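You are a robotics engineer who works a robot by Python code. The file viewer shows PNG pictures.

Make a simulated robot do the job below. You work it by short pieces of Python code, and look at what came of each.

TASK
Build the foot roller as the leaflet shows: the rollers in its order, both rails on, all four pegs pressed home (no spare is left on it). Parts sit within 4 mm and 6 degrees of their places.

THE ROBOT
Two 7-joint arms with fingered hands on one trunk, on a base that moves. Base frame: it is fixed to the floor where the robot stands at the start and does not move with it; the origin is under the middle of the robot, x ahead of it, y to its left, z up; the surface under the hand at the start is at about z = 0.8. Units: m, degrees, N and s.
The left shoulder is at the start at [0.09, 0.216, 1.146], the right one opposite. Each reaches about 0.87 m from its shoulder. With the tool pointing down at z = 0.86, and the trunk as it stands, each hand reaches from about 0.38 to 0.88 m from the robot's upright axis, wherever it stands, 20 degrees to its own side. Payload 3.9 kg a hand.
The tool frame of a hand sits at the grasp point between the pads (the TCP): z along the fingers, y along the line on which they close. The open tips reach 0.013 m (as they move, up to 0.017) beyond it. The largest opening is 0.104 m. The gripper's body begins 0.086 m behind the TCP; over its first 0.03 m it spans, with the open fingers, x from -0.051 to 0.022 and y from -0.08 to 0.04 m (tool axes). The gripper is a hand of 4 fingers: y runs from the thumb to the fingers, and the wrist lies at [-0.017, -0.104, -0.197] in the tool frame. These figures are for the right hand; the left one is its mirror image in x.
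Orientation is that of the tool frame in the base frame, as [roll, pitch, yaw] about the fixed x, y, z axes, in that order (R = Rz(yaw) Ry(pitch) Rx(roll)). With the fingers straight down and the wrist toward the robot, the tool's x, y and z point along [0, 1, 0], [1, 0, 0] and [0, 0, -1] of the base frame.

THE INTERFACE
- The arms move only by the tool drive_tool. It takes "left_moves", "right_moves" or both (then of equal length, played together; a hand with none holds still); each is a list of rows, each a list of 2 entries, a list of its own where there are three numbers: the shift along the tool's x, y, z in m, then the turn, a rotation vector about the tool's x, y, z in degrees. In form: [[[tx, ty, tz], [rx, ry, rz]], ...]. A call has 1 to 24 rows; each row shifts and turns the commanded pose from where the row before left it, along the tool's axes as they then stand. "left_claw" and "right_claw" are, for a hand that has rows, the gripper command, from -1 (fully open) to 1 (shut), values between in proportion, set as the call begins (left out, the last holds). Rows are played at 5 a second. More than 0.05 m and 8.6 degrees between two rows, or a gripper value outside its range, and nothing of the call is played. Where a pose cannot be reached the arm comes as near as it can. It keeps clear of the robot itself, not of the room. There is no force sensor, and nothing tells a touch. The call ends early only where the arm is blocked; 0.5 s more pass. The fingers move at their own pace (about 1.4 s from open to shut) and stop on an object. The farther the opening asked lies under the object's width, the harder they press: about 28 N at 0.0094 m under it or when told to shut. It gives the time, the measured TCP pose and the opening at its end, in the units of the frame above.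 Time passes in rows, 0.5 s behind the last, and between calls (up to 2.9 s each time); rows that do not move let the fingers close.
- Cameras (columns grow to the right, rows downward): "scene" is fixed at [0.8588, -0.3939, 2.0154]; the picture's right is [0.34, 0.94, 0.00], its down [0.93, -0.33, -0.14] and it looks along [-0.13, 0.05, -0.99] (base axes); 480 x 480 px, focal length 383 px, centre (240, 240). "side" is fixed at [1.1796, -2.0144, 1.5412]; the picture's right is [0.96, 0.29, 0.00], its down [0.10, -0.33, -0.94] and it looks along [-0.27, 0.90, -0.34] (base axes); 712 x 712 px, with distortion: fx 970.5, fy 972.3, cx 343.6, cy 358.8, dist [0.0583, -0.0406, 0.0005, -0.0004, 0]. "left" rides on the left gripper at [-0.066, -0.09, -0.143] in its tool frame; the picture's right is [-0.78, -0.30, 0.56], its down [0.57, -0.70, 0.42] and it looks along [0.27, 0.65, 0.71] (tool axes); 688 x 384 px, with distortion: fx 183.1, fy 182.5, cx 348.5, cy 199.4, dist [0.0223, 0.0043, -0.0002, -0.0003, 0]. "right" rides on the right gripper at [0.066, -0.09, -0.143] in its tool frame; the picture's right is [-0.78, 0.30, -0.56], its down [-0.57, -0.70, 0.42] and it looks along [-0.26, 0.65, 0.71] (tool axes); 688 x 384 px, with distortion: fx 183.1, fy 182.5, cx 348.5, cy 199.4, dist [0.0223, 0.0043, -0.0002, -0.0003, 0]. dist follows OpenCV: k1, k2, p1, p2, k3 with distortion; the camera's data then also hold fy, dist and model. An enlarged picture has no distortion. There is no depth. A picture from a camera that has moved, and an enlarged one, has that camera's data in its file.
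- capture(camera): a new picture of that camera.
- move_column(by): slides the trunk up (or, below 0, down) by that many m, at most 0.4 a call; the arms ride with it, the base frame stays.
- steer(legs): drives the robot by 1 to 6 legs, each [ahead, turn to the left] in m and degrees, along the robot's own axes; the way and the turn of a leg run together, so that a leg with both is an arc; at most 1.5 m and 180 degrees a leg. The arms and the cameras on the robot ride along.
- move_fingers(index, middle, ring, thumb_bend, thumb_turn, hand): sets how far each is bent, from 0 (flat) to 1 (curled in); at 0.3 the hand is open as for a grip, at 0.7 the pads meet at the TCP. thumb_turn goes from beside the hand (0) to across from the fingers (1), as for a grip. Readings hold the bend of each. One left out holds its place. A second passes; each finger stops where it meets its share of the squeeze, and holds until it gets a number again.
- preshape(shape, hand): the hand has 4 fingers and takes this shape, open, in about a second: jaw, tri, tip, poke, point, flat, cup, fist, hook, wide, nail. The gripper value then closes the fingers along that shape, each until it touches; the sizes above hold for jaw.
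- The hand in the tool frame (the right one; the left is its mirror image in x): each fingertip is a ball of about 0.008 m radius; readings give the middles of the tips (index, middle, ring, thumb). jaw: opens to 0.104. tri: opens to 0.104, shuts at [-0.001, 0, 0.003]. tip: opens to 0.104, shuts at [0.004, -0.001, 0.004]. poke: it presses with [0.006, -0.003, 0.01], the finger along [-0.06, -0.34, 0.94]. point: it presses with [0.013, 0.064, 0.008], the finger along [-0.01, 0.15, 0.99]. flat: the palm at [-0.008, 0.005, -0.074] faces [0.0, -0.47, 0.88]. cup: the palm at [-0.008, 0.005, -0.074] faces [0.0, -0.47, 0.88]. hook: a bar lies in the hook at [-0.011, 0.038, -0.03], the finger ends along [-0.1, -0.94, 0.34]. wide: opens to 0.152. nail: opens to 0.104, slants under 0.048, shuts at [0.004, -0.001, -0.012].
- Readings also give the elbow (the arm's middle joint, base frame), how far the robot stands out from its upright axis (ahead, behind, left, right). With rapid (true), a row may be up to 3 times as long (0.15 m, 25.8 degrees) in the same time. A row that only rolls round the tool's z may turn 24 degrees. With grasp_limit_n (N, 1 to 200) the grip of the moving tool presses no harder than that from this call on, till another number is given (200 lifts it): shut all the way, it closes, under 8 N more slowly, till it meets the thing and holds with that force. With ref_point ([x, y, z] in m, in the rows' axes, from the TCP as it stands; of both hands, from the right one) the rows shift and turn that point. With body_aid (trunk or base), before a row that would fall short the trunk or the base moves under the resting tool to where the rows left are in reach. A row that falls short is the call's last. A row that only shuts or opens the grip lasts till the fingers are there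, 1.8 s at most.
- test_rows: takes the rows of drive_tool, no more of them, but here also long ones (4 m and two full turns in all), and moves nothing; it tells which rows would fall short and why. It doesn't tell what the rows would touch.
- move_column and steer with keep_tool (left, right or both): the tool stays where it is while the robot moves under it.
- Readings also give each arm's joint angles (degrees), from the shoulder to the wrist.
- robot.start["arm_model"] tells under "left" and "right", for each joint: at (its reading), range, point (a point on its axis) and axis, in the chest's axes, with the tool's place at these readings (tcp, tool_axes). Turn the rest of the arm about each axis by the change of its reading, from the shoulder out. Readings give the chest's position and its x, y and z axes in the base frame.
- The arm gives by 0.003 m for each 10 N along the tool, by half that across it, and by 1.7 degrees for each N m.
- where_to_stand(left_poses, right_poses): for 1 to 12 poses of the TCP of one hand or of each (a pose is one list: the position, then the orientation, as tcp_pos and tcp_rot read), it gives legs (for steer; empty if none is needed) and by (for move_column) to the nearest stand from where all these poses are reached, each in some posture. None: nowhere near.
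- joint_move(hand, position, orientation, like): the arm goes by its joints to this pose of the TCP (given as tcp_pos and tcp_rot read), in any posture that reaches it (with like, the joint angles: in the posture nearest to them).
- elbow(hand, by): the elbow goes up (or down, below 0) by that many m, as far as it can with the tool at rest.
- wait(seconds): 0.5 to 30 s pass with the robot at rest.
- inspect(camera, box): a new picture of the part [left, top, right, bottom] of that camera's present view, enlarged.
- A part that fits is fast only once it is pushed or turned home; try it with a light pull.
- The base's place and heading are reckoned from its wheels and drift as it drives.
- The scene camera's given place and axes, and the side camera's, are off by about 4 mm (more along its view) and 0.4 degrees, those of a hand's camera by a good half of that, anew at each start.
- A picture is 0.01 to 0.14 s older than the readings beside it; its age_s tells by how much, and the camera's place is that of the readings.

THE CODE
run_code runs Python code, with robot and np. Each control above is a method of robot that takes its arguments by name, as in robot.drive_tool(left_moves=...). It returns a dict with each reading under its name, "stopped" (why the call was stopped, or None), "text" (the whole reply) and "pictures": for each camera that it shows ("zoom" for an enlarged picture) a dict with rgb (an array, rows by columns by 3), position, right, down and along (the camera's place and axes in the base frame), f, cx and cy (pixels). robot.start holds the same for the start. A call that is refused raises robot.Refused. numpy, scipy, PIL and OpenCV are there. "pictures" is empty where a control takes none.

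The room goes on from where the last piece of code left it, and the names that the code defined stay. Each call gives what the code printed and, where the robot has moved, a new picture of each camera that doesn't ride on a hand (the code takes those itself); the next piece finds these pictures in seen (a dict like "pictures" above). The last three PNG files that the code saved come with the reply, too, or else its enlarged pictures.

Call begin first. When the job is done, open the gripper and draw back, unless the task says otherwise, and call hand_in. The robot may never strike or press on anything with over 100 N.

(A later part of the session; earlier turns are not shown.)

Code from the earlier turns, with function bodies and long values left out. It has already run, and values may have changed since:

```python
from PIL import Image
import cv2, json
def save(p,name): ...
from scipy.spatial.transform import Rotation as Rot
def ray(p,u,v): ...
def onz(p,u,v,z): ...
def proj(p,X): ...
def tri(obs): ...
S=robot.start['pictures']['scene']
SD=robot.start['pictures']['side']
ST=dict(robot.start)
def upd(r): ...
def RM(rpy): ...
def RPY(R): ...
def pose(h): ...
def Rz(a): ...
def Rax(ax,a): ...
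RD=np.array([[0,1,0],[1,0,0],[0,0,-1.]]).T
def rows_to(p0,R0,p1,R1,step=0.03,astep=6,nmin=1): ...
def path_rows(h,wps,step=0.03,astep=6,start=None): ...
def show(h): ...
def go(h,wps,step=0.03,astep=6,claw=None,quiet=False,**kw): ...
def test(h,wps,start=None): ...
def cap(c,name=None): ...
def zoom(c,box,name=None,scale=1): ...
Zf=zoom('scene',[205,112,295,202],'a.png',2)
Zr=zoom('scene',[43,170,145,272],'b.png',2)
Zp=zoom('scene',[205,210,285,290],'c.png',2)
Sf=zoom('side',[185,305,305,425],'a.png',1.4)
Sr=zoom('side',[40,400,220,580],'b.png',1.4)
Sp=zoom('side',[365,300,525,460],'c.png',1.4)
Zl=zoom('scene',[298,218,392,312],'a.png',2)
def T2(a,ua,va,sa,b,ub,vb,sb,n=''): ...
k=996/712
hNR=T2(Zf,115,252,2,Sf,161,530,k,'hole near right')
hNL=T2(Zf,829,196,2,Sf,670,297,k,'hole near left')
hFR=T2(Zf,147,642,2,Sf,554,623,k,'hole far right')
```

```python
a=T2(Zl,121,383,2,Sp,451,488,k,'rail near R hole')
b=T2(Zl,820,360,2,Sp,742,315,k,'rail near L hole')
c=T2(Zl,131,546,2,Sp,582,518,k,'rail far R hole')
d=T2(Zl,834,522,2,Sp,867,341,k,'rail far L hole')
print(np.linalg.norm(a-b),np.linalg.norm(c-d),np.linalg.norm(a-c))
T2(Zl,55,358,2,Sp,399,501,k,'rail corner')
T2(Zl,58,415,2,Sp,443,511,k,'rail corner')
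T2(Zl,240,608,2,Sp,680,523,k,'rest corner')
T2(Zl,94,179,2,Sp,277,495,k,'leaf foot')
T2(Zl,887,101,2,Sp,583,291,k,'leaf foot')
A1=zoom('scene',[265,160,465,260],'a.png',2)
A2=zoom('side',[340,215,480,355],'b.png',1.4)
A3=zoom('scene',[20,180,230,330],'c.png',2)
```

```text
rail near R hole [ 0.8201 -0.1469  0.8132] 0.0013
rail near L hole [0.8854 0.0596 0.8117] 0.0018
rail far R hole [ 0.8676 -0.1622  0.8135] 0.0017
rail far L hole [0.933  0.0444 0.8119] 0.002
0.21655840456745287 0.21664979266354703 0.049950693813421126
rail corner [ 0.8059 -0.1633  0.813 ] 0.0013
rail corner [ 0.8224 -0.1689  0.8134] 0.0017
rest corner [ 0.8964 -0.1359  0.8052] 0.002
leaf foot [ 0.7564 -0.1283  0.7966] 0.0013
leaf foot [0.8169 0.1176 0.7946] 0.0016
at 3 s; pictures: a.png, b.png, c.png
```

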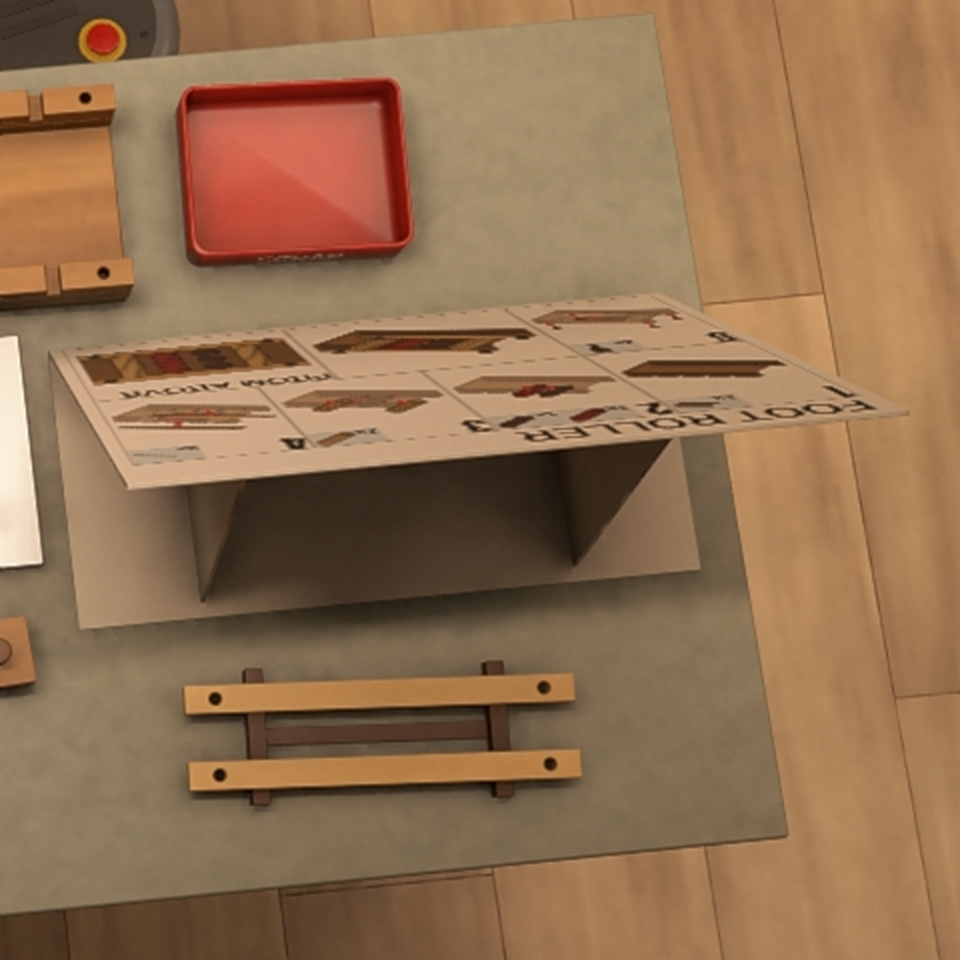

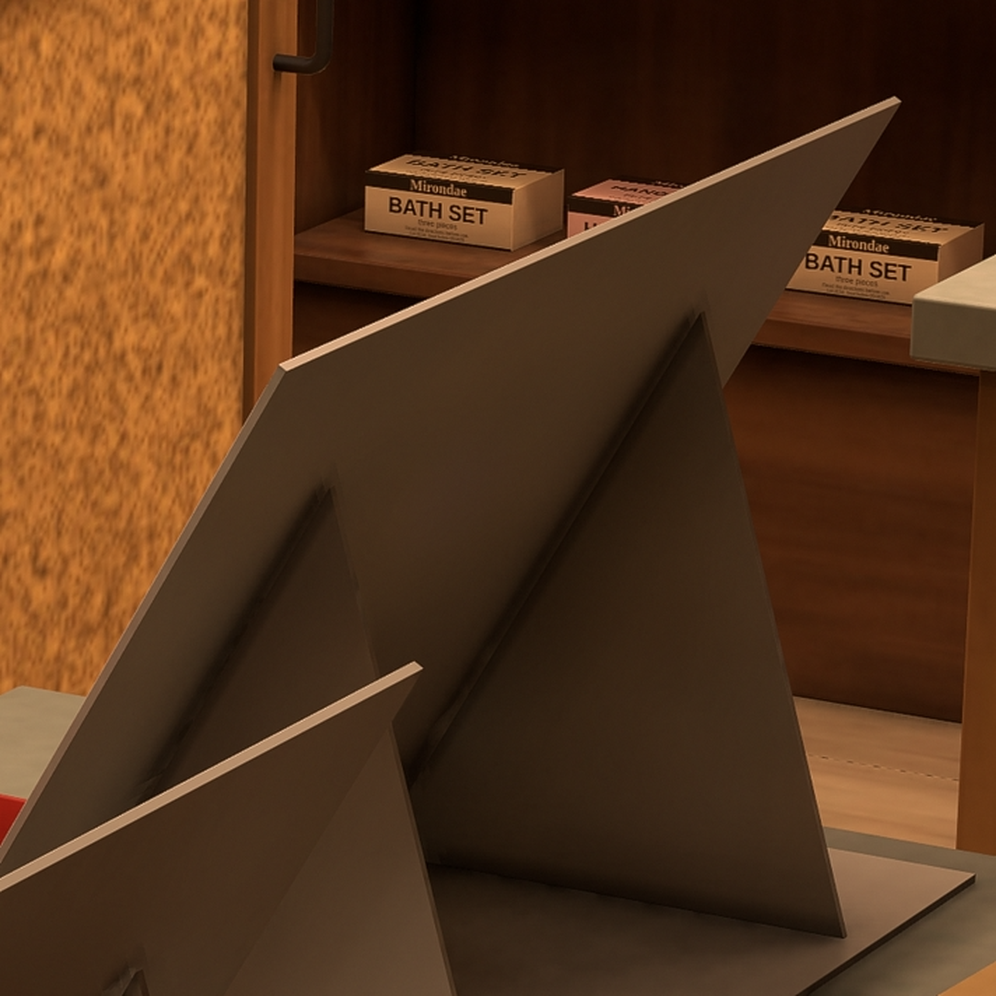

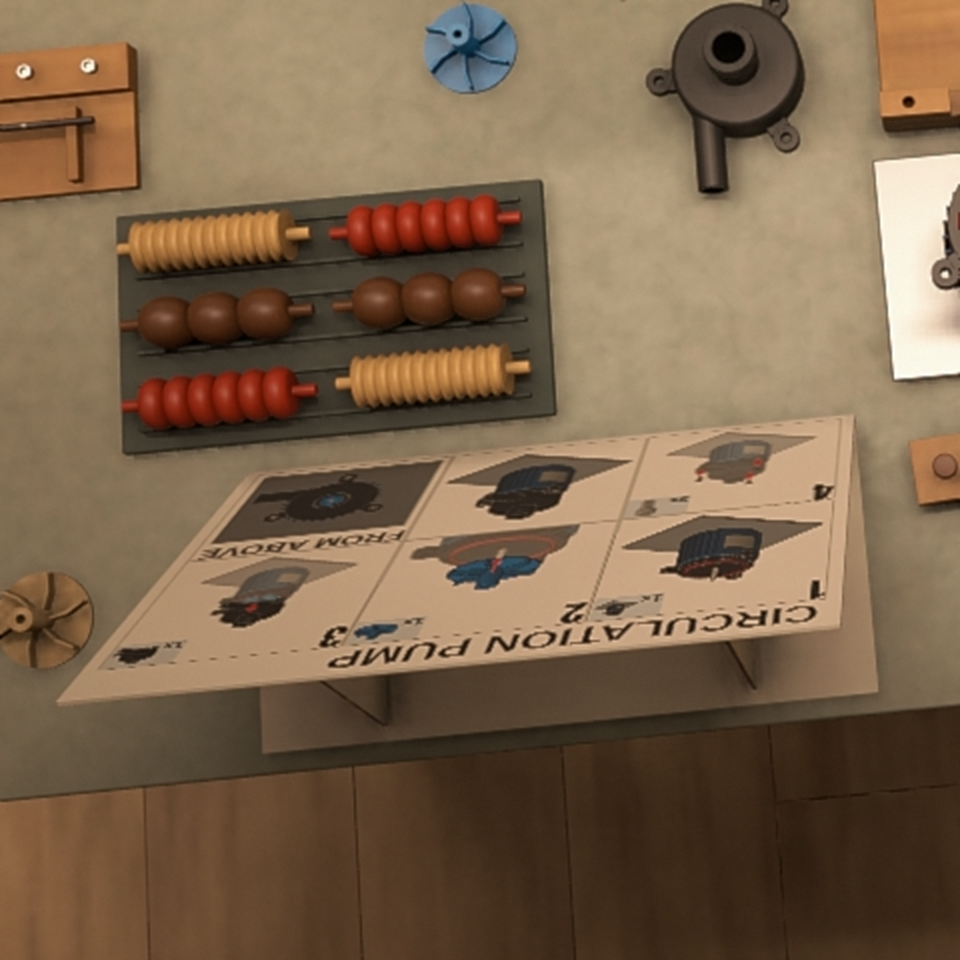

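```python
TH=-14.4
RT=Rz(TH)
def toT(X): return RT.T@np.array(X,float)
def frT(X): return RT@np.array(X,float)
lt1=T2(A1,128,488,2,A2,284,368,k,'leaf1 top R'); lt2=T2(A1,908,412,2,A2,898,99,k,'leaf1 top L')
lt3=T2(A3,840,626,2,A2,418,664,k,'leaf2 top L')
pts=dict(lt1=lt1,lt2=lt2,lt3=lt3,lt4=onz(A3,57/2,703/2,lt3[2]),
 l1bR=onz(A1,49/2,352/2,.8),l1bL=onz(A1,660/2,293/2,.8),l1backR=onz(A1,80/2,629/2,.8),l1backL=onz(A1,700/2,569/2,.8),
 l2bL=onz(A3,853/2,415/2,.8),l2bR=onz(A3,252/2,475/2,.8),l2backL=onz(A3,878/2,692/2,.8),
 t1=onz(S,2,149,.8),t2=onz(A1,653/2,14/2,.797),t3=onz(A1,788/2,836/2,.795),t4=onz(S,4,326,.8),
 hNR=hNR,hNL=hNL,hFR=hFR,ra=a,rb=b,rc=c,rd=d,
 peg1=onz(Zp,261/2,502/2,.832),peg2=onz(Zp,413/2,477/2,.832),peg3=onz(Zp,565/2,452/2,.832),peg4=onz(Zp,717/2,427/2,.831),
 motor=T2(Zf,405,889,2,SD,314,332,1),pump=T2(A3,729,44,2,Sf,97,668,k),imp=T2(A3,457,33,2,Sr,398,169,k),
 trayR=onz(A1,180/2,90/2,.83),trayL=onz(A1,412/2,243/2,.83))
for n,(u1,v1,u2,v2,z) in dict(tan1=(26,325,421,291,.827),brown1=(31,483,428,448,.827),red1=(35,649,435,614,.827),red2=(463,293,855,259,.826),brown2=(470,443,864,408,.826),tan2=(476,602,874,567,.826)).items():
    e1=onz(Zr,u1/2,v1/2,z); e2=onz(Zr,u2/2,v2/2,z); pts[n]=(e1+e2)/2; print(n,np.linalg.norm(e2-e1),np.degrees(np.arctan2(*(e2-e1)[1::-1]))-90)
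for n,X in pts.items(): print(n,X,toT(X))
print('frame yaw',np.degrees(np.arctan2(*(hNL-hNR)[1::-1]))-90,'rail yaw',np.degrees(np.arctan2(*(b-a)[1::-1]))-90)
for u,v in [(226,258),(390,245),(554,232),(719,219),(260,643),(426,630),(592,617),(759,604)]: print(toT(onz(Zf,u/2,v/2,.828)))
```

```text
leaf1 top R [ 0.707  -0.2004  1.057 ] 0.0014
leaf1 top L [0.8076 0.2091 1.0543] 0.0019
leaf2 top L [ 0.8124 -0.4735  1.0598] 0.0014
 [ 0.5974 -0.2919  0.9395] 0.0004
 [ 0.4043 -0.4329  0.8583] 0.0017
 [ 0.3217 -0.6117  0.8305] 0.0021
tan1 0.13315911535826572 -14.54603214283702
brown1 0.133019108018277 -14.455330500806966
red1 0.13315961317946542 -14.527019311729532
red2 0.13262432131846866 -14.508429117690412
brown2 0.1325351647017341 -14.415850981485463
tan2 0.1330487777854631 -14.499828912413534
lt1 [ 0.707  -0.2004  1.057 ] [ 0.7346 -0.0183  1.057 ]
lt2 [0.8076 0.2091 1.0543] [0.7302 0.4034 1.0543]
lt3 [ 0.8124 -0.4735  1.0598] [ 0.9047 -0.2566  1.0598]
lt4 [ 0.7111 -0.884   1.0598] [ 0.9086 -0.6794  1.0598]
l1bR [ 0.5614 -0.1655  0.8   ] [ 0.5849 -0.0207  0.8   ]
l1bL [0.6628 0.2433 0.8   ] [0.5815 0.4005 0.8   ]
l1backR [ 0.7471 -0.2123  0.8   ] [ 0.7765 -0.0198  0.8   ]
l1backL [0.8486 0.1936 0.8   ] [0.7738 0.3986 0.8   ]
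l2bL [ 0.6656 -0.4387  0.8   ] [ 0.7538 -0.2594  0.8   ]
l2bR [ 0.5648 -0.8475  0.8   ] [ 0.7578 -0.6804  0.8   ]
l2backL [ 0.8528 -0.4848  0.8   ] [ 0.9466 -0.2575  0.8   ]
t1 [ 0.1473 -0.9781  0.8   ] [ 0.3859 -0.9107  0.8   ]
t2 [0.4735 0.3195 0.797 ] [0.3792 0.4273 0.797 ]
t3 [1.0327 0.1804 0.795 ] [0.9554 0.4315 0.795 ]
t4 [ 0.7072 -1.1186  0.8   ] [ 0.9632 -0.9076  0.8   ]
hNR [ 0.3587 -0.2981  0.8389] [ 0.4215 -0.1995  0.8389]
hNL [ 0.4132 -0.088   0.8368] [0.4221 0.0175 0.8368]
hFR [ 0.4767 -0.3292  0.8386] [ 0.5435 -0.2003  0.8386]
ra [ 0.8201 -0.1469  0.8132] [0.8308 0.0617 0.8132]
rb [0.8854 0.0596 0.8117] [0.8428 0.2779 0.8117]
rc [ 0.8676 -0.1622  0.8135] [0.8807 0.0587 0.8135]
rd [0.933  0.0444 0.8119] [0.8926 0.275  0.8119]
peg1 [ 0.7245 -0.3897  0.832 ] [ 0.7987 -0.1973  0.832 ]
peg2 [ 0.7316 -0.3504  0.832 ] [ 0.7958 -0.1575  0.832 ]
peg3 [ 0.7387 -0.3111  0.832 ] [ 0.7928 -0.1176  0.832 ]
peg4 [ 0.7457 -0.2716  0.831 ] [ 0.7898 -0.0776  0.831 ]
motor [ 0.5974 -0.2919  0.9395] [ 0.6513 -0.1341  0.9395]
pump [ 0.4043 -0.4329  0.8583] [ 0.4992 -0.3188  0.8583]
imp [ 0.3217 -0.6117  0.8305] [ 0.4637 -0.5124  0.8305]
trayR [ 0.4266 -0.0236  0.83  ] [0.4191 0.0832 0.83  ]
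trayL [0.5798 0.0844 0.83  ] [0.5405 0.2259 0.83  ]
tan1 [ 0.4052 -0.8167  0.827 ] [ 0.5956 -0.6903  0.827 ]
brown1 [ 0.458  -0.8298  0.827 ] [ 0.65   -0.6898  0.827 ]
red1 [ 0.5129 -0.8437  0.827 ] [ 0.7066 -0.6896  0.827 ]
red2 [ 0.4436 -0.6752  0.826 ] [ 0.5976 -0.5437  0.826 ]
brown2 [ 0.4939 -0.6877  0.826 ] [ 0.6494 -0.5433  0.826 ]
tan2 [ 0.5466 -0.7011  0.826 ] [ 0.7038 -0.5431  0.826 ]
frame yaw -14.54440187773001 rail yaw -17.55725063141513
[ 0.4209 -0.1667  0.828 ]
[ 0.4213 -0.1164  0.828 ]
[ 0.4217 -0.0662  0.828 ]
[ 0.4222 -0.0156  0.828 ]
[ 0.5431 -0.1669  0.828 ]
[ 0.5436 -0.1168  0.828 ]
[ 0.5441 -0.0666  0.828 ]
[ 0.5446 -0.016   0.828 ]
at 3 s; pictures: none, as the robot has not moved
```

```python
B1=zoom('scene',[150,0,350,200],'a.png',2)
for n,(u,v) in dict(cabR=(80,53),cabR2=(0,57),cabL=(315,32),cabL2=(480,18),baseR=(205,92),baseL=(299,110)).items(): print(n,toT(onz(S,u,v,0.05)))
for n,(u,v,z) in dict(tab2a=(468,258,.8),tab2b=(712,287,.8),leg=(477,468,0),leg2=(508,646,0),leg3=(348,592,0),cab=(500,322,0),cab2=(712,360,0),shelf=(385,300,0),cnt=(388,172,.92),cnt2=(185,227,.92)).items(): print(n,toT(onz(SD,u,v,z)))
def RY(a,tilt=0):  # tool down, yaw a relative to table
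    return Rz(TH+a)@RD
def PL(p,R): return [*np.round(p,4).tolist(),*np.round(RPY(R),2).tolist()]
poses=[PL(frT([.596,-.69,.83]),RY(0)),PL(frT([.704,-.543,.83]),RY(0)),PL(frT([.598,-.543,.83]),RY(0)),PL(frT([.483,-.016,.84]),RY(90)),PL(frT([.483,-.167,.84]),RY(90)),PL(frT([.483,-.167,.98]),RY(90))]
print(robot.where_to_stand(right_poses=poses)['text'])
B2=zoom('side',[0,40,460,500],'b.png',1.4)
```

```text
cabR [-0.4701 -0.934   0.05  ]
cabR2 [-0.4863 -1.3774  0.05  ]
cabL [-0.4782  0.383   0.05  ]
cabL2 [-0.4794  1.32    0.05  ]
baseR [-0.1761 -0.2596  0.05  ]
baseL [-0.0254  0.2416  0.05  ]
tab2a [0.4335 1.0896 0.8   ]
tab2b [1.1559 1.1311 0.8   ]
leg [0.431  1.2556 0.    ]
leg2 [0.9132 0.3578 0.    ]
leg3 [0.4387 0.3519 0.    ]
cab [-0.1611  2.8859  0.    ]
cab2 [0.8974 2.853  0.    ]
shelf [-0.8684  2.9296  0.    ]
cnt [-0.2302  1.7725  0.92  ]
cnt2 [-0.2538  0.5537  0.92  ]
legs: [[0.0, -90.0], [0.15, 0.0], [0.0, 90.0]]
by: 0.0
at 3 s; pictures: scene, side, a.png, b.png
```

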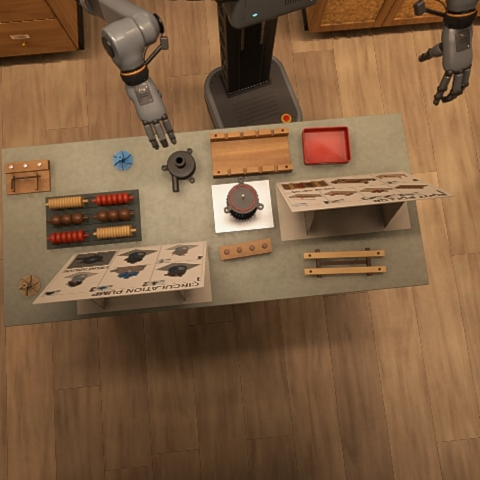

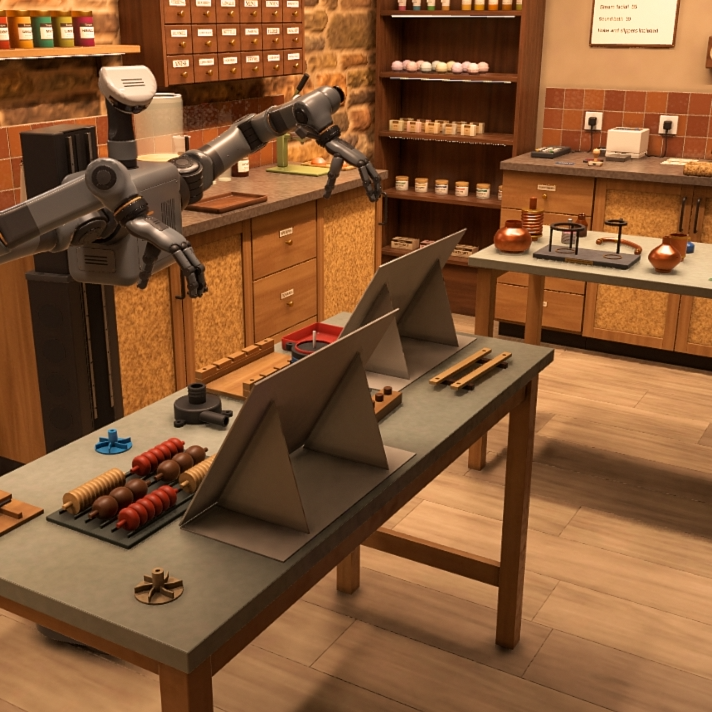

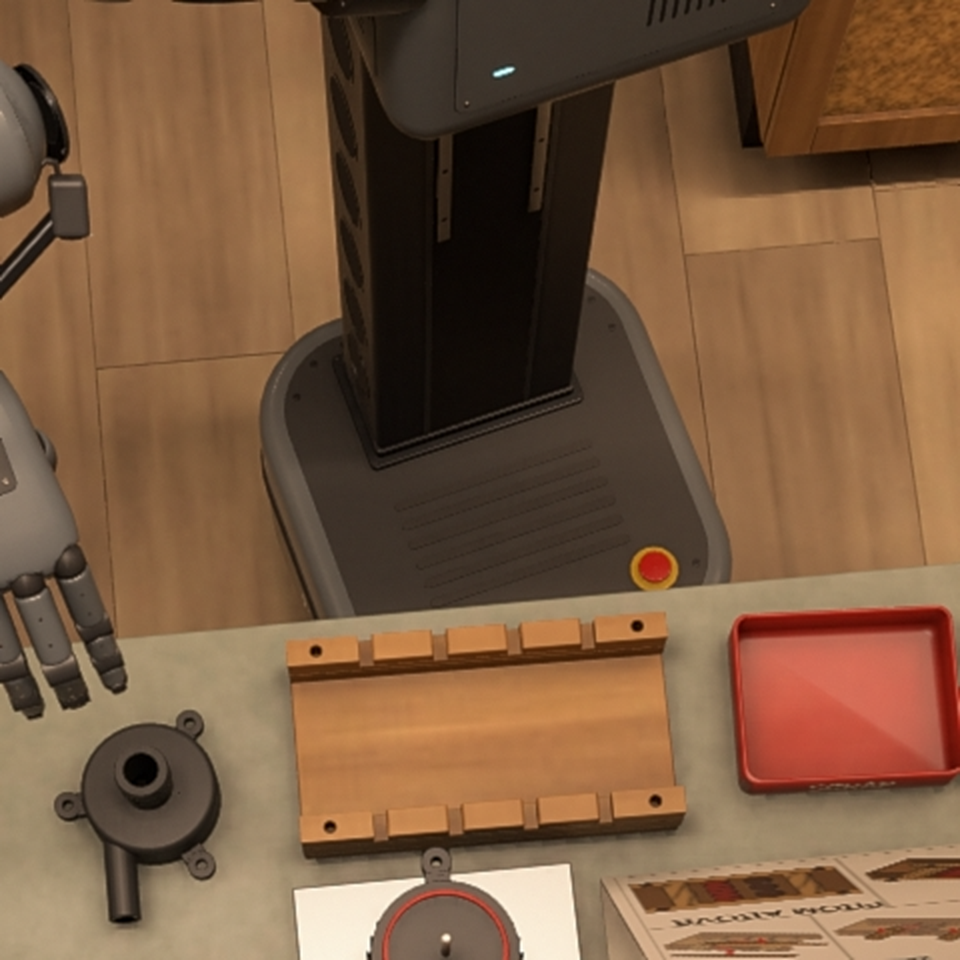

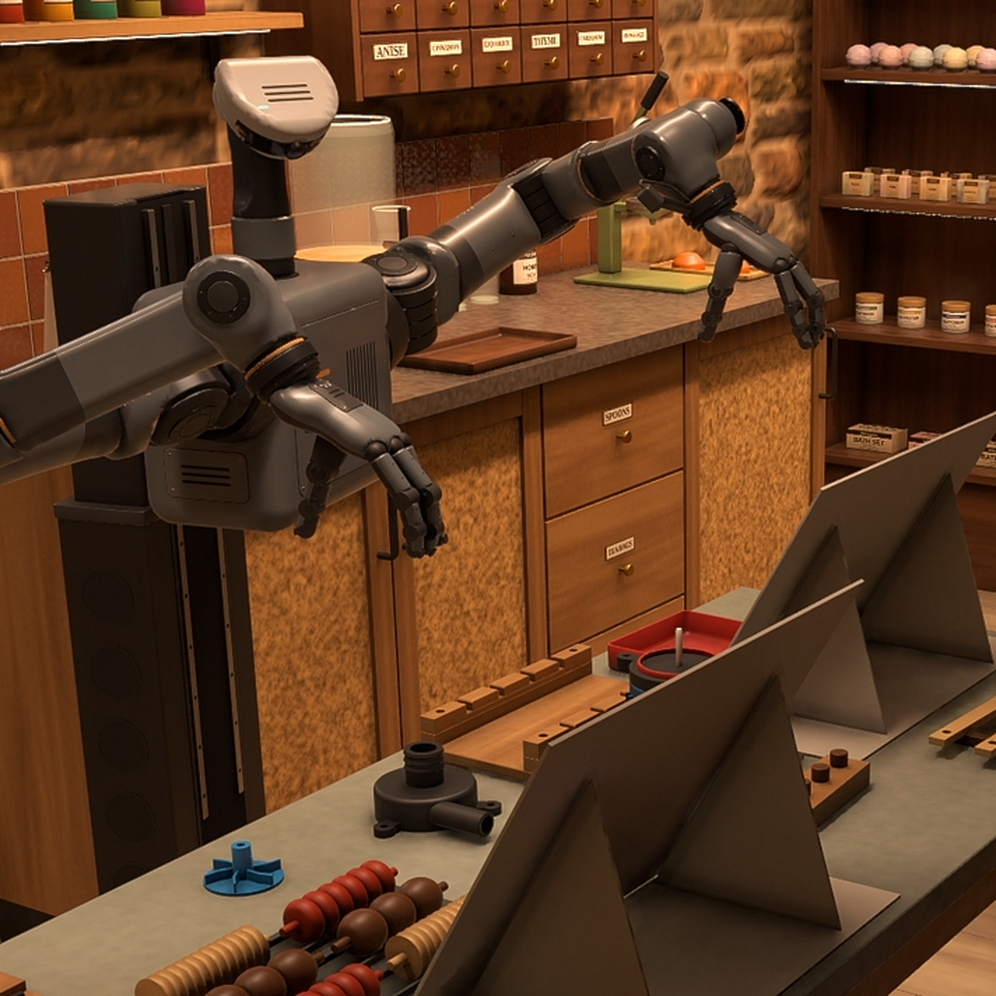

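```python
from scipy.optimize import least_squares
from scipy import ndimage as ndi
AM=robot.start['arm_model']
def fk(h,q):
    m=AM[h]; R=np.eye(3); t=np.zeros(3); P=[];Ax=[]
    for i in range(7):
        p=np.array(m['point'][i]); a=np.array(m['axis'][i]); a=a/np.linalg.norm(a)
        P.append(R@p+t); Ax.append(R@a)
        Ri=Rot.from_rotvec(a*np.radians(q[i]-m['at'][i])).as_matrix()
        t=t+R@(p-Ri@p); R=R@Ri
    return R@np.array(m['tcp'])+t,R@np.array(m['tool_axes']).T,np.array(P)
p,R,P=fk('left',ST['left_joint angles']); print(p+np.array(ST['chest position']),RPY(R))
LM={'hNR':hNR,'hNL':hNL,'hFR':hFR,'hFL':onz(Zf,435,292.5,.837),'ra':a,'rb':b,'rc':c,'rd':d}
SIZE={'scene':(480,480),'side':(712,712),'left':(688,384),'right':(688,384)}
def zoom_at(c,X,rad,base=None,name=None,scale=1):
    base=cap(c) if base is None else base
    X=np.array(X); dd=X-np.array(base['position'])
    if dd@np.array(base['along'])<0.03: return None
    W,H=SIZE[c]
    nd=dict(base); nd['dist']=None
    u,v=proj(base,X)[0]
    if not(3<u<W-3 and 3<v<H-3): return None
    uv=proj(base,np.array([X+rad*np.array(e) for e in [(1,0,0),(-1,0,0),(0,1,0),(0,-1,0),(0,0,1),(0,0,-1)]]))
    x0,y0=uv.min(0); x1,y1=uv.max(0)
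    hw=max((x1-x0)/2,10); hh=max((y1-y0)/2,10)
    box=[max(0,u-hw),max(0,v-hh),min(W,u+hw),min(H,v+hh)]
    return zoom(c,box,name,scale)
def find_hole(p,X,r=0.0045,search=0.009):
    g=np.asarray(p['rgb']).astype(float)[...,0]
    g=ndi.gaussian_filter(g,0.7)
    th=np.linspace(0,2*np.pi,40,endpoint=False)
    circ=proj(p,np.array(X)+r*np.stack([np.cos(th),np.sin(th),0*th],1)); c0=proj(p,X)[0]
    area=cv2.contourArea(circ.astype(np.float32)); rp=np.linalg.norm(circ-c0,axis=1).max()
    # template search
    n=int(rp*1.8)+2; inner=np.zeros((2*n+1,2*n+1),np.uint8); outer=inner.copy()
    cv2.fillPoly(inner,[np.round((circ-c0)*0.85+n).astype(np.int32)],1); cv2.fillPoly(outer,[np.round((circ-c0)*1.65+n).astype(np.int32)],1)
    mid=inner*0; cv2.fillPoly(mid,[np.round((circ-c0)*1.2+n).astype(np.int32)],1); ring=outer-mid
    gi=cv2.filter2D(g,-1,inner/inner.sum()); go_=cv2.filter2D(g,-1,ring/ring.sum())
    g2=cv2.filter2D(g*g,-1,ring/ring.sum()); sd=np.sqrt(np.maximum(g2-go_**2,0))
    yy,xx=np.mgrid[:g.shape[0],:g.shape[1]]
    sc=(go_-gi-sd); sc[np.hypot(xx-c0[0],yy-c0[1])>search/r*rp]=-1e9
    iy,ix=np.unravel_index(np.argmax(sc),sc.shape)
    if sc[iy,ix]<25: return None
    # radial edges
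    E=[]
    for cc in circ:
        s=np.linspace(0.6,1.45,60); dv=cc-c0
        prof=ndi.map_coordinates(g,[iy+s*dv[1],ix+s*dv[0]],order=1,mode='nearest')
        gr=ndi.gaussian_filter1d(prof,2,order=1,mode='nearest'); j=np.argmax(gr)
        lo,hi=max(0,j-6),min(60,j+7); w=np.maximum(gr[lo:hi]-0.4*gr[j],0)
        if w.sum()<=0: continue
        sj=(s[lo:hi]*w).sum()/w.sum(); E.append([ix+sj*dv[0],iy+sj*dv[1]])
    E=np.array(E,np.float32); el=cv2.fitEllipse(E)
    def res(el,E):
        a=np.radians(el[2]); D=E-np.array(el[0]); x=D@[np.cos(a),np.sin(a)]/(el[1][0]/2); y=D@[-np.sin(a),np.cos(a)]/(el[1][1]/2); return np.hypot(x,y)-1
    rr=res(el,E); keep=np.abs(rr)<max(0.03,2*np.std(rr)); el=cv2.fitEllipse(E[keep]); rr=res(el,E[keep])
    dia=2*r*np.sqrt(np.pi*el[1][0]*el[1][1]/4/area)
    return dict(uv=np.array(el[0])+0.5,dia=dia,rms=float(np.std(rr)),el=el,rp=rp)
def tile(p,h,lab,c=None):
    im=np.ascontiguousarray(np.asarray(p['rgb']).astype(np.uint8)); 
    c=h['uv'] if h else c; rp=h['rp'] if h else 30
    s=120/(5*rp); M=np.array([[s,0,60-s*(c[0]-.5)],[0,s,60-s*(c[1]-.5)]])
    t=cv2.warpAffine(im,M,(120,120))
    if h: cv2.ellipse(t,((60,60),(h['el'][1][0]*s,h['el'][1][1]*s),h['el'][2]),(0,255,0),1)
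    cv2.putText(t,lab,(2,12),0,0.38,(255,255,255),1); return t
def montage(ts,name,n=8):
    ts=list(ts)
    while len(ts)%n: ts.append(np.zeros_like(ts[0]))
    Image.fromarray(np.vstack([np.hstack(ts[i:i+n]) for i in range(0,len(ts),n)])).save(name)
def meta(p): return {k:v for k,v in p.items() if k!='rgb'}
OBS=[];TILES=[]
def observe(c,names,vid,LMs=None,search=0.009):
    LMs=LM if LMs is None else LMs
    base=cap(c); out=[]
    for n in names:
        p=zoom_at(c,LMs[n],0.03,base)
        if p is None: continue
        h=find_hole(p,LMs[n],search=search)
        if h is None or h['rms']>0.04 or not(0.007<h['dia']<0.011): continue
        out.append(dict(cam=c,vid=vid,lm=n,p=meta(p),uv=h['uv'],dia=h['dia'],rms=h['rms'],tcp=pose(c) if c in('left','right') else None))
        TILES.append(tile(p,h,f'{vid} {n}'))
    print(c,vid,[(o['lm'],round(o['dia']*1000,1),round(o['rms'],3)) for o in out])
    return out
OBS+=observe('scene',LM,'sc'); OBS+=observe('side',[n for n in LM if n!='hFL'],'sd'); OBS+=observe('right',['hNR','hNL','hFR','hFL'],'r0');OBS+=observe('left',['hNR','hNL','hFR','hFL'],'l0')
montage(TILES,'a.png')
```

```text
[0.5199 0.2512 1.1189] [179.9761   0.0437  89.8748]
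scene sc [('hNR', np.float64(9.0), 0.007), ('hNL', np.float64(9.1), 0.008), ('hFR', np.float64(9.1), 0.007), ('hFL', np.float64(9.1), 0.006), ('ra', np.float64(9.4), 0.006), ('rb', np.float64(9.4), 0.005), ('rc', np.float64(9.4), 0.006), ('rd', np.float64(9.4), 0.007)]
side sd [('hNR', np.float64(8.6), 0.013), ('hNL', np.float64(8.6), 0.018), ('hFR', np.float64(8.7), 0.012), ('ra', np.float64(9.1), 0.01), ('rb', np.float64(9.0), 0.015), ('rc', np.float64(9.1), 0.009), ('rd', np.float64(9.1), 0.012)]
right r0 [('hNR', np.float64(9.2), 0.005), ('hNL', np.float64(9.1), 0.006), ('hFR', np.float64(9.1), 0.03)]
left l0 [('hFL', np.float64(8.9), 0.004)]
at 3 s; pictures: a.png
```

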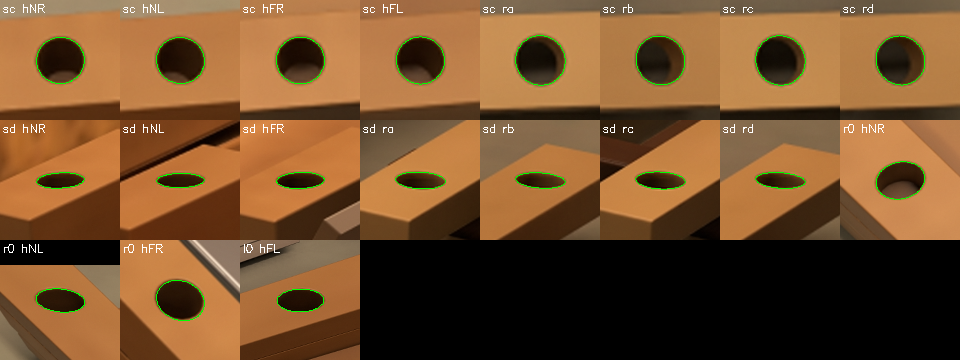

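```python
FH=['hNR','hNL','hFR','hFL']
TILES=[]
cal=[([.40,-.30,.98],RY(14)),([.42,-.27,.96],RY(50)),([.46,-.12,.98],RY(90)),([.50,-.22,1.03],RY(90)),([.50,-.02,1.0],RY(75)),([.42,-.14,1.0],RY(20))]
test('right',[(frT(p),R) for p,R in cal])
for i,(p,R) in enumerate(cal[:3]):
    r=go('right',[(frT(p),R)])
    if r['stopped']: break
    OBS+=observe('right',FH,f'r{i+1}')
montage(TILES,'a.png'); cap('right','b.png')
```

```text
right hand would fall short: row 1, 2, 6 (row 1: joint 1, 4 at its end (1 is at the shoulder); short by 0.078 m and 0.0 degrees; another posture of the arm reaches the last pose; with body_aid the robot looks for a place from which the rows are in reach)
right fingertips at the last pose, as now bent (base frame): [[0.431, -0.223, 0.996], [0.434, -0.246, 0.995], [0.435, -0.27, 1.0], [0.313, -0.247, 0.999]]
right t 4.1 [ 0.3558 -0.4181  1.038 ] [179.9   0.   90.1] gap 0.1037 q [-65.7, 69.5, 79.9, 144.2, 91.6, -67.2, 23.2] el [-0.0883, -0.476, 1.1403] stop None
  err [ 0.043 -0.028  0.058] [-0.0003 -0.1     0.5   ]
right r1 [('hNR', np.float64(9.2), 0.005), ('hNL', np.float64(9.1), 0.008)]
right t 5.0 [ 0.3525 -0.409   1.0205] [-179.7   -0.3   99. ] gap 0.1037 q [-67.2, 69.1, 79.0, 143.8, 97.0, -64.0, 12.5] el [-0.0898, -0.4753, 1.1431] stop None
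  err [ 0.0128 -0.043   0.0605] [  0.1652   0.3949 -26.5991]
right r2 [('hNR', np.float64(9.1), 0.004), ('hNL', np.float64(8.9), 0.007), ('hFR', np.float64(9.0), 0.005), ('hFL', np.float64(8.9), 0.008)]
right t 7.9 [ 0.4163 -0.2305  0.9795] [-179.9   -0.1  165.4] gap 0.1037 q [-35.7, 110.4, 44.7, 128.5, 135.3, -54.9, -43.5] el [0.0953, -0.4921, 1.2256] stop None
  err [ 0.0006  0.0001 -0.0005] [-0.0718  0.1219 -0.1999]
right r3 [('hFR', np.float64(8.8), 0.027)]
at 8 s; pictures: scene, side, a.png, b.png
```

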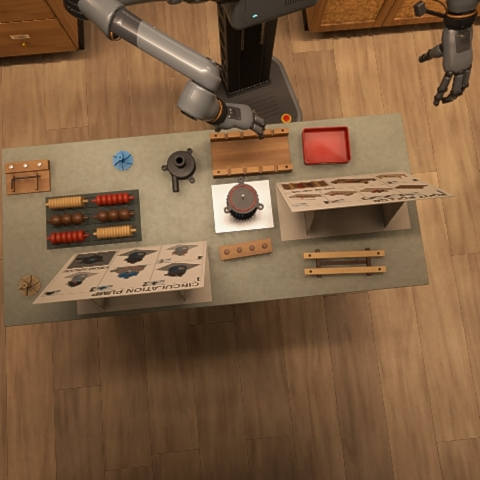

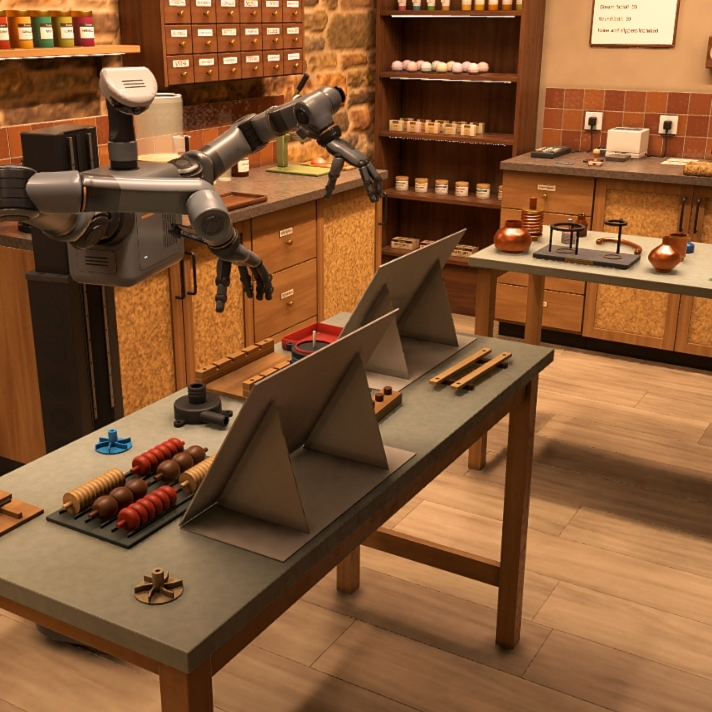

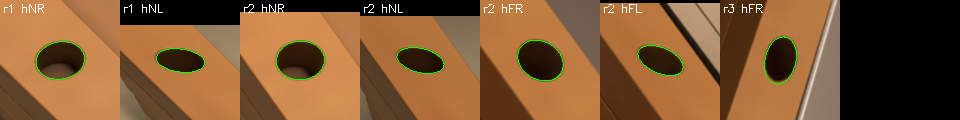

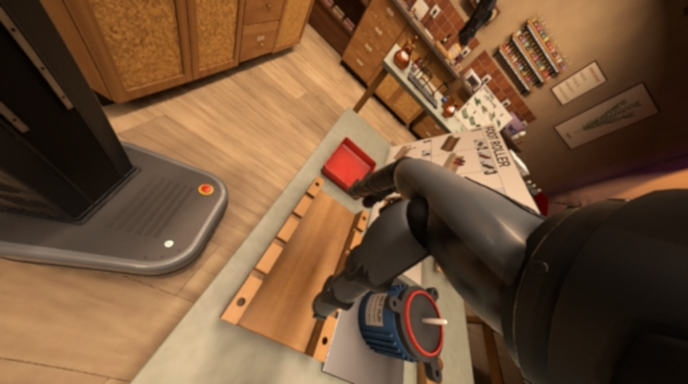

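```python
def reach_ok(h,wps,verbose=True):
    p,R=pose(h); rows=[]
    for w in wps:
        p1=p if w[0] is None else np.array(w[0],float); R1=R if w[1] is None else w[1]
        rows+=rows_to(p,R,p1,R1,10,170); p,R=p1,R1
    t=robot.test_rows(**{h+'_moves':rows})['text']; ok=t.startswith('every row is in reach')
    if not ok and verbose: print(t)
    return ok
def sgo(h,wps,**kw):
    if not reach_ok(h,wps): raise RuntimeError('not in reach')
    r=go(h,wps,**kw)
    if r['stopped']: raise RuntimeError('stopped')
    return r
base=cap('right')
for n,f in zip(['hNR','hNL'],['a.png','b.png']):
    p=zoom_at('right',LM[n],0.03,base,f); print(proj(p,LM[n]),find_hole(p,LM[n]))
```

```text
[[342.8948 192.7237]] {'uv': array([384.6864, 136.8786]), 'dia': np.float64(0.010358773743188495), 'rms': 0.1449695797227673, 'el': ((384.1864013671875, 136.3786163330078), (43.559478759765625, 89.69539642333984), 47.21461486816406), 'rp': np.float64(31.7753032008365)}
[[349.2351 186.8146]] None
at 8 s; pictures: a.png, b.png
```

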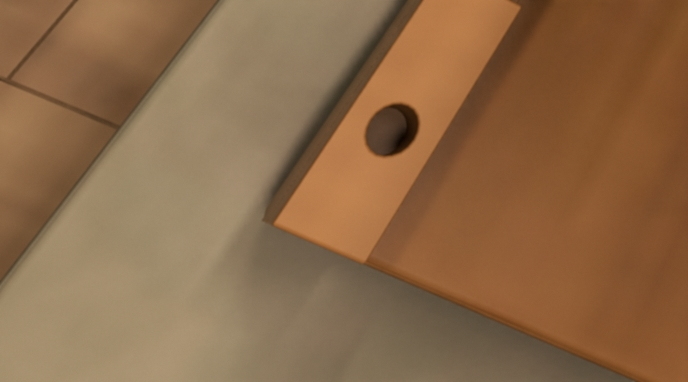

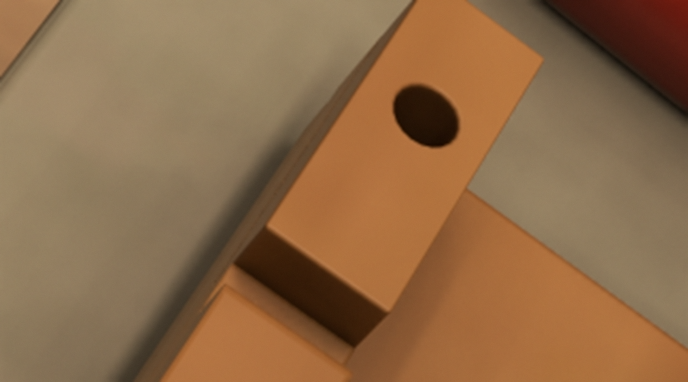

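```python
TILES=[]
OBS=[o for o in OBS if o['vid']!='r3']
OBS+=observe('right',FH,'r3',search=0.018)
cal=[([.50,-.22,1.03],RY(90)),([.50,-.05,1.0],RY(85)),([.50,-.20,.98],RY(55)),([.53,-.22,1.02],RY(20)),([.48,-.18,1.0],Rax(frT([0,1,0]),-20)@RY(70)),([.46,-.2,.97],Rax(frT([1,0,0]),-20)@RY(90))]
for i,(p,R) in enumerate(cal):
    if not reach_ok('right',[(frT(p),R)]): continue
    sgo('right',[(frT(p),R)])
    OBS+=observe('right',FH,f'r{i+4}',search=0.018)
montage(TILES,'a.png'); cap('right','b.png')
```

```text
right r3 [('hNR', np.float64(8.7), 0.005), ('hNL', np.float64(8.7), 0.006), ('hFR', np.float64(8.6), 0.004), ('hFL', np.float64(8.7), 0.006)]
right t 9.1 [ 0.43   -0.3363  1.0281] [180.   -0.1 165.9] gap 0.1037 q [-31.3, 102.4, 45.4, 113.1, 137.6, -75.3, -54.1] el [0.0732, -0.5025, 1.1987] stop None
  err [ 0.0004  0.0011 -0.0019] [0.0246 0.0969 0.3   ]
right r4 [('hNR', np.float64(8.8), 0.004), ('hNL', np.float64(8.7), 0.008), ('hFR', np.float64(8.7), 0.003)]
right t 10.8 [ 0.4717 -0.1732  1.0003] [179.7   0.2 160.4] gap 0.1037 q [-37.5, 130.8, 47.1, 119.0, 145.9, -43.8, -40.5] el [0.1579, -0.4366, 1.2923] stop None
  err [-0.0002 -0.0004  0.0003] [ 0.216  -0.2887 -0.1995]
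right r5 [('hNL', np.float64(8.8), 0.006), ('hFL', np.float64(8.7), 0.006)]
right t 12.6 [ 0.4362 -0.3175  0.9832] [-179.7    0.   130.6] gap 0.1037 q [-34.4, 89.1, 43.9, 133.2, 103.9, -60.2, -7.8] el [0.036, -0.5086, 1.1415] stop None
  err [0.0016 0.0006 0.0032] [-0.1952  0.2278 -0.    ]
right r6 [('hNR', np.float64(9.0), 0.005), ('hNL', np.float64(8.8), 0.006), ('hFR', np.float64(8.8), 0.004), ('hFL', np.float64(8.8), 0.006)]
right t 14.2 [ 0.4575 -0.3454  1.0189] [179.9  -0.1  95.4] gap 0.1037 q [-38.2, 91.1, 49.3, 136.6, 81.6, -64.6, 36.1] el [0.0386, -0.5095, 1.1545] stop None
  err [-0.0011 -0.0005 -0.0011] [ 0.1091 -0.09   -0.2001]
right r7 [('hNR', np.float64(9.3), 0.004), ('hNL', np.float64(9.1), 0.005), ('hFR', np.float64(9.1), 0.005), ('hFL', np.float64(9.0), 0.006)]
right hand would fall short: row 1 (row 1: joint 1, 4 at its end (1 is at the shoulder); short by 0.011 m and 8.0 degrees; another posture of the arm reaches the last pose; with body_aid the robot looks for a place from which the rows are in reach)
right fingertips at the last pose, as now bent (base frame): [[0.444, -0.238, 0.999], [0.462, -0.25, 1.006], [0.48, -0.263, 1.017], [0.388, -0.344, 0.991]]
right t 17.1 [ 0.3961 -0.307   0.969 ] [-159.9    0.1  166. ] gap 0.1037 q [-29.8, 107.1, 38.8, 130.4, 118.8, -71.8, -37.0] el [0.0888, -0.496, 1.2148] stop None
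  err [ 0.0003  0.0011 -0.001 ] [-0.1215 -0.0724  0.3999]
right r9 [('hNR', np.float64(9.0), 0.005), ('hNL', np.float64(8.9), 0.006)]
at 17 s; pictures: scene, side, a.png, b.png
```

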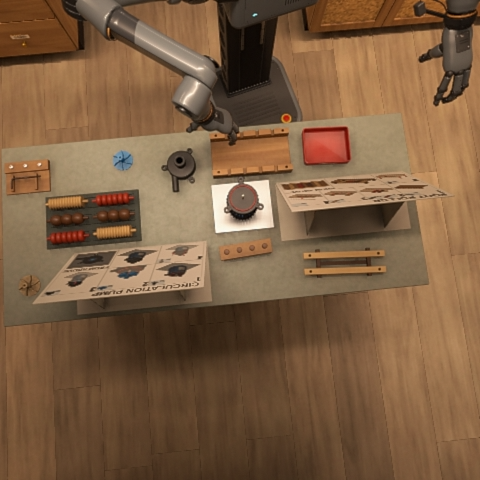

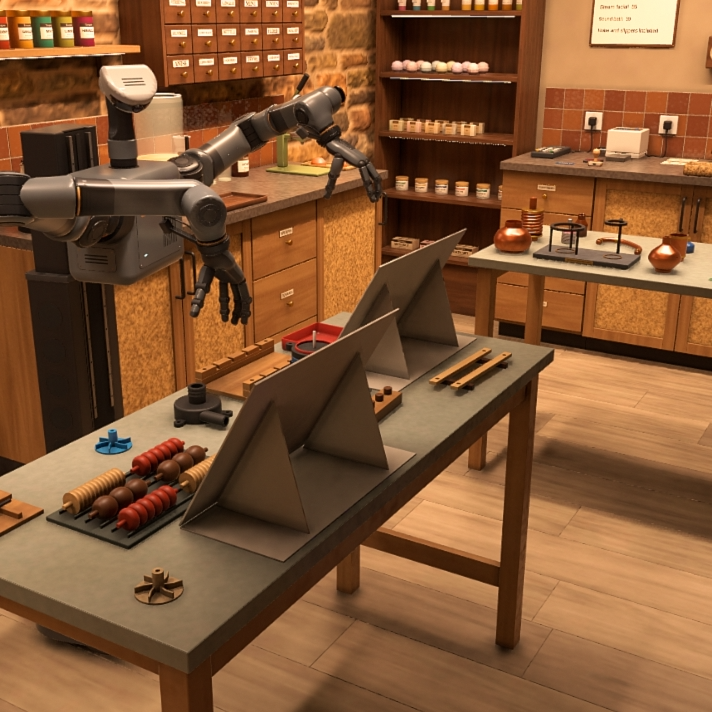

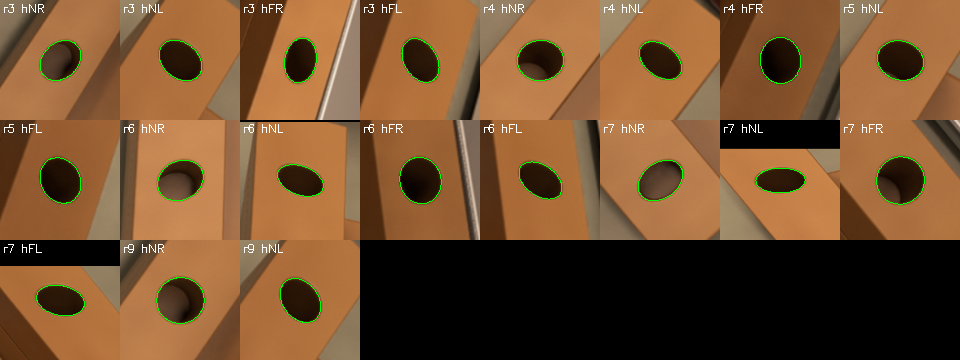

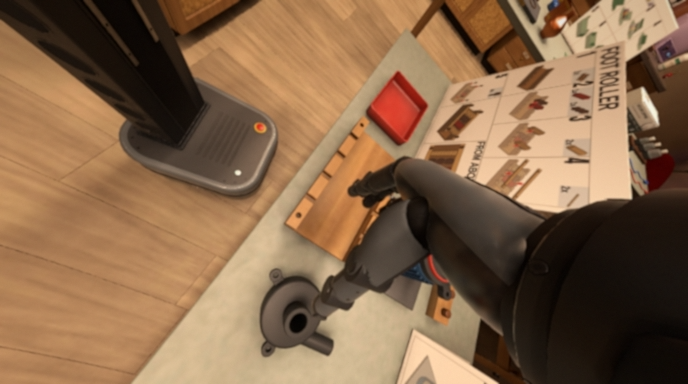

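```python
print(ST['right_tcp_pos'],ST['right_tcp_rot'])
r=robot.capture(camera='right'); print(r.keys()); print(meta(r['pictures']['right']))
r=upd(robot.wait(seconds=1)); show('right')
def camR(p): 
    R=np.stack([p['right'],p['down'],p['along']],1); U,_,V=np.linalg.svd(R); return U@V
def corr(p,c6):
    R=camR(p); q=dict(p); R2=R@Rot.from_rotvec(c6[3:]).as_matrix()
    q['position']=np.array(p['position'])+R@c6[:3]; q['right'],q['down'],q['along']=R2.T; return q
CAMS=['scene','side','left','right']
def bundle(OBS,LM,sig_pose=(0.0004,0.0008)):
    names=[n for n in LM if any(o['lm']==n for o in OBS)]; vids=sorted({o['vid'] for o in OBS if o['cam'] in('left','right')})
    x0=np.concatenate([np.zeros(24)]+[LM[n] for n in names]+[np.zeros(6*len(vids))])
    def unpack(x):
        C={c:x[6*i:6*i+6] for i,c in enumerate(CAMS)}; L={n:x[24+3*i:27+3*i] for i,n in enumerate(names)}; b=24+3*len(names)
        V={v:x[b+6*i:b+6*i+6] for i,v in enumerate(vids)}; return C,L,V
    def res(x,det=False):
        C,L,V=unpack(x); r=[];D=[]
        for o in OBS:
            p=corr(o['p'],C[o['cam']]+V.get(o['vid'],0)); e=(proj(p,L[o['lm']])[0]-o['uv'])/p['f']*np.linalg.norm(L[o['lm']]-p['position'])
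            r+=list(e/o.get('sig',0.00015)); D.append(e)
        for c in CAMS:
            s=(0.004,0.007) if c in('scene','side') else (0.0025,0.004)
            r+=list(C[c][:3]/s[0]/np.array([1,1,1.5]))+list(C[c][3:]/s[1])
        for v in vids: r+=list(V[v][:3]/sig_pose[0])+list(V[v][3:]/sig_pose[1])
        for grp in (FH,['ra','rb','rc','rd']):
            g=[n for n in grp if n in L]
            for n in g[1:]: r.append((L[n][2]-L[g[0]][2])/0.0001)
        return np.array(D) if det else np.array(r)
    s=least_squares(res,x0,x_scale=0.001); C,L,V=unpack(s.x)
    print('cost',2*s.cost,'n',len(s.fun)-len(x0),'rms mm',np.sqrt((res(s.x,True)**2).mean())*1000)
    cov=np.linalg.inv(s.jac.T@s.jac); sd=np.sqrt(np.diag(cov))
    for i,c in enumerate(CAMS): print(c,C[c][:3]*1000,np.degrees(C[c][3:]),'sd',(sd[6*i:6*i+3]*1000).round(1))
    for i,n in enumerate(names): print(n,L[n],toT(L[n]),(sd[24+3*i:27+3*i]*1000).round(1))
    for v in vids: print(v,(V[v][:3]*1000).round(2),np.degrees(V[v][3:]).round(3))
    return C,L,V
CC,LL,VV=bundle(OBS,LM)
```

```text
[0.3961, -0.307, 0.969] [-159.9, 0.1, 166.0]
dict_keys(['stopped', 'text', 'taken', 'pictures'])
{'position': array([ 0.3231, -0.3253,  1.1351]), 'right': array([0.8661, 0.267 , 0.4227]), 'down': array([ 0.36  , -0.9197, -0.1567]), 'along': array([ 0.3469,  0.2878, -0.8926]), 'f': 183.1, 'cx': 348.5, 'cy': 199.4, 'fy': 182.5, 'dist': array([ 0.0223,  0.0043, -0.0002, -0.0003,  0.    ]), 'model': 'radial', 'age_s': 0.038}
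right t 18.1 [ 0.396  -0.3072  0.9691] [-159.9    0.   165.7] gap 0.1037 q [-29.8, 107.0, 38.8, 130.3, 118.8, -71.8, -36.8] el [0.0888, -0.496, 1.2148] stop None
cost 42.275122614253895 n 70 rms mm 0.04832511960607494
scene [ 2.3968 -3.5199  1.4618] [-0.0415  0.4857  0.0196] sd [2.5 2.8 2.3]
side [ 1.7257  1.4522 -1.5403] [ 0.2801  0.1542 -0.1076] sd [2.8 2.2 3.8]
left [-0.468   0.8031  1.9592] [-0.042  -0.0745  0.0462] sd [2.3 1.7 2.5]
right [-1.3491 -1.125   1.6306] [ 0.1466 -0.0879 -0.0468] sd [0.7 0.7 1. ]
hNR [ 0.362  -0.2856  0.8426] [ 0.4216 -0.1866  0.8426] [0.3 0.3 1.5]
hNL [ 0.4172 -0.0765  0.8426] [0.4232 0.0296 0.8426] [0.5 0.6 1.5]
hFR [ 0.48   -0.3167  0.8426] [ 0.5437 -0.1874  0.8426] [0.4 0.4 1.5]
hFL [ 0.5352 -0.1078  0.8426] [0.5452 0.0287 0.8426] [0.6 0.6 1.5]
ra [ 0.8236 -0.135   0.8187] [0.8313 0.0741 0.8187] [1.1 0.9 1.5]
rb [0.8894 0.0709 0.8187] [0.8438 0.2899 0.8187] [1.3 1.2 1.6]
rc [ 0.8712 -0.1502  0.8187] [0.8812 0.0712 0.8187] [1.1 0.9 1.5]
rd [0.937  0.0557 0.8187] [0.8937 0.287  0.8187] [1.4 1.3 1.6]
l0 [-0.01  0.02  0.02] [-0.002 -0.003  0.002]
r0 [ 0.29 -0.13  0.29] [ 0.033  0.035 -0.024]
r1 [0.25 0.23 0.09] [-0.002  0.011 -0.033]
r2 [-0.29 -0.05 -0.85] [ 0.029 -0.075  0.015]
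r3 [ 0.41  0.42 -0.1 ] [-0.025  0.018 -0.027]
r4 [-0.37 -0.57 -0.1 ] [0.012 0.001 0.082]
r5 [ 0.15  0.06 -0.28] [-0.008  0.01  -0.005]
r6 [ 0.01 -0.37  0.4 ] [ 0.014  0.007 -0.009]
r7 [-0.36  0.11  0.36] [-0.013 -0.001 -0.01 ]
r9 [-0.11  0.26  0.22] [-0.034 -0.009  0.008]
at 18 s; pictures: scene, side
```

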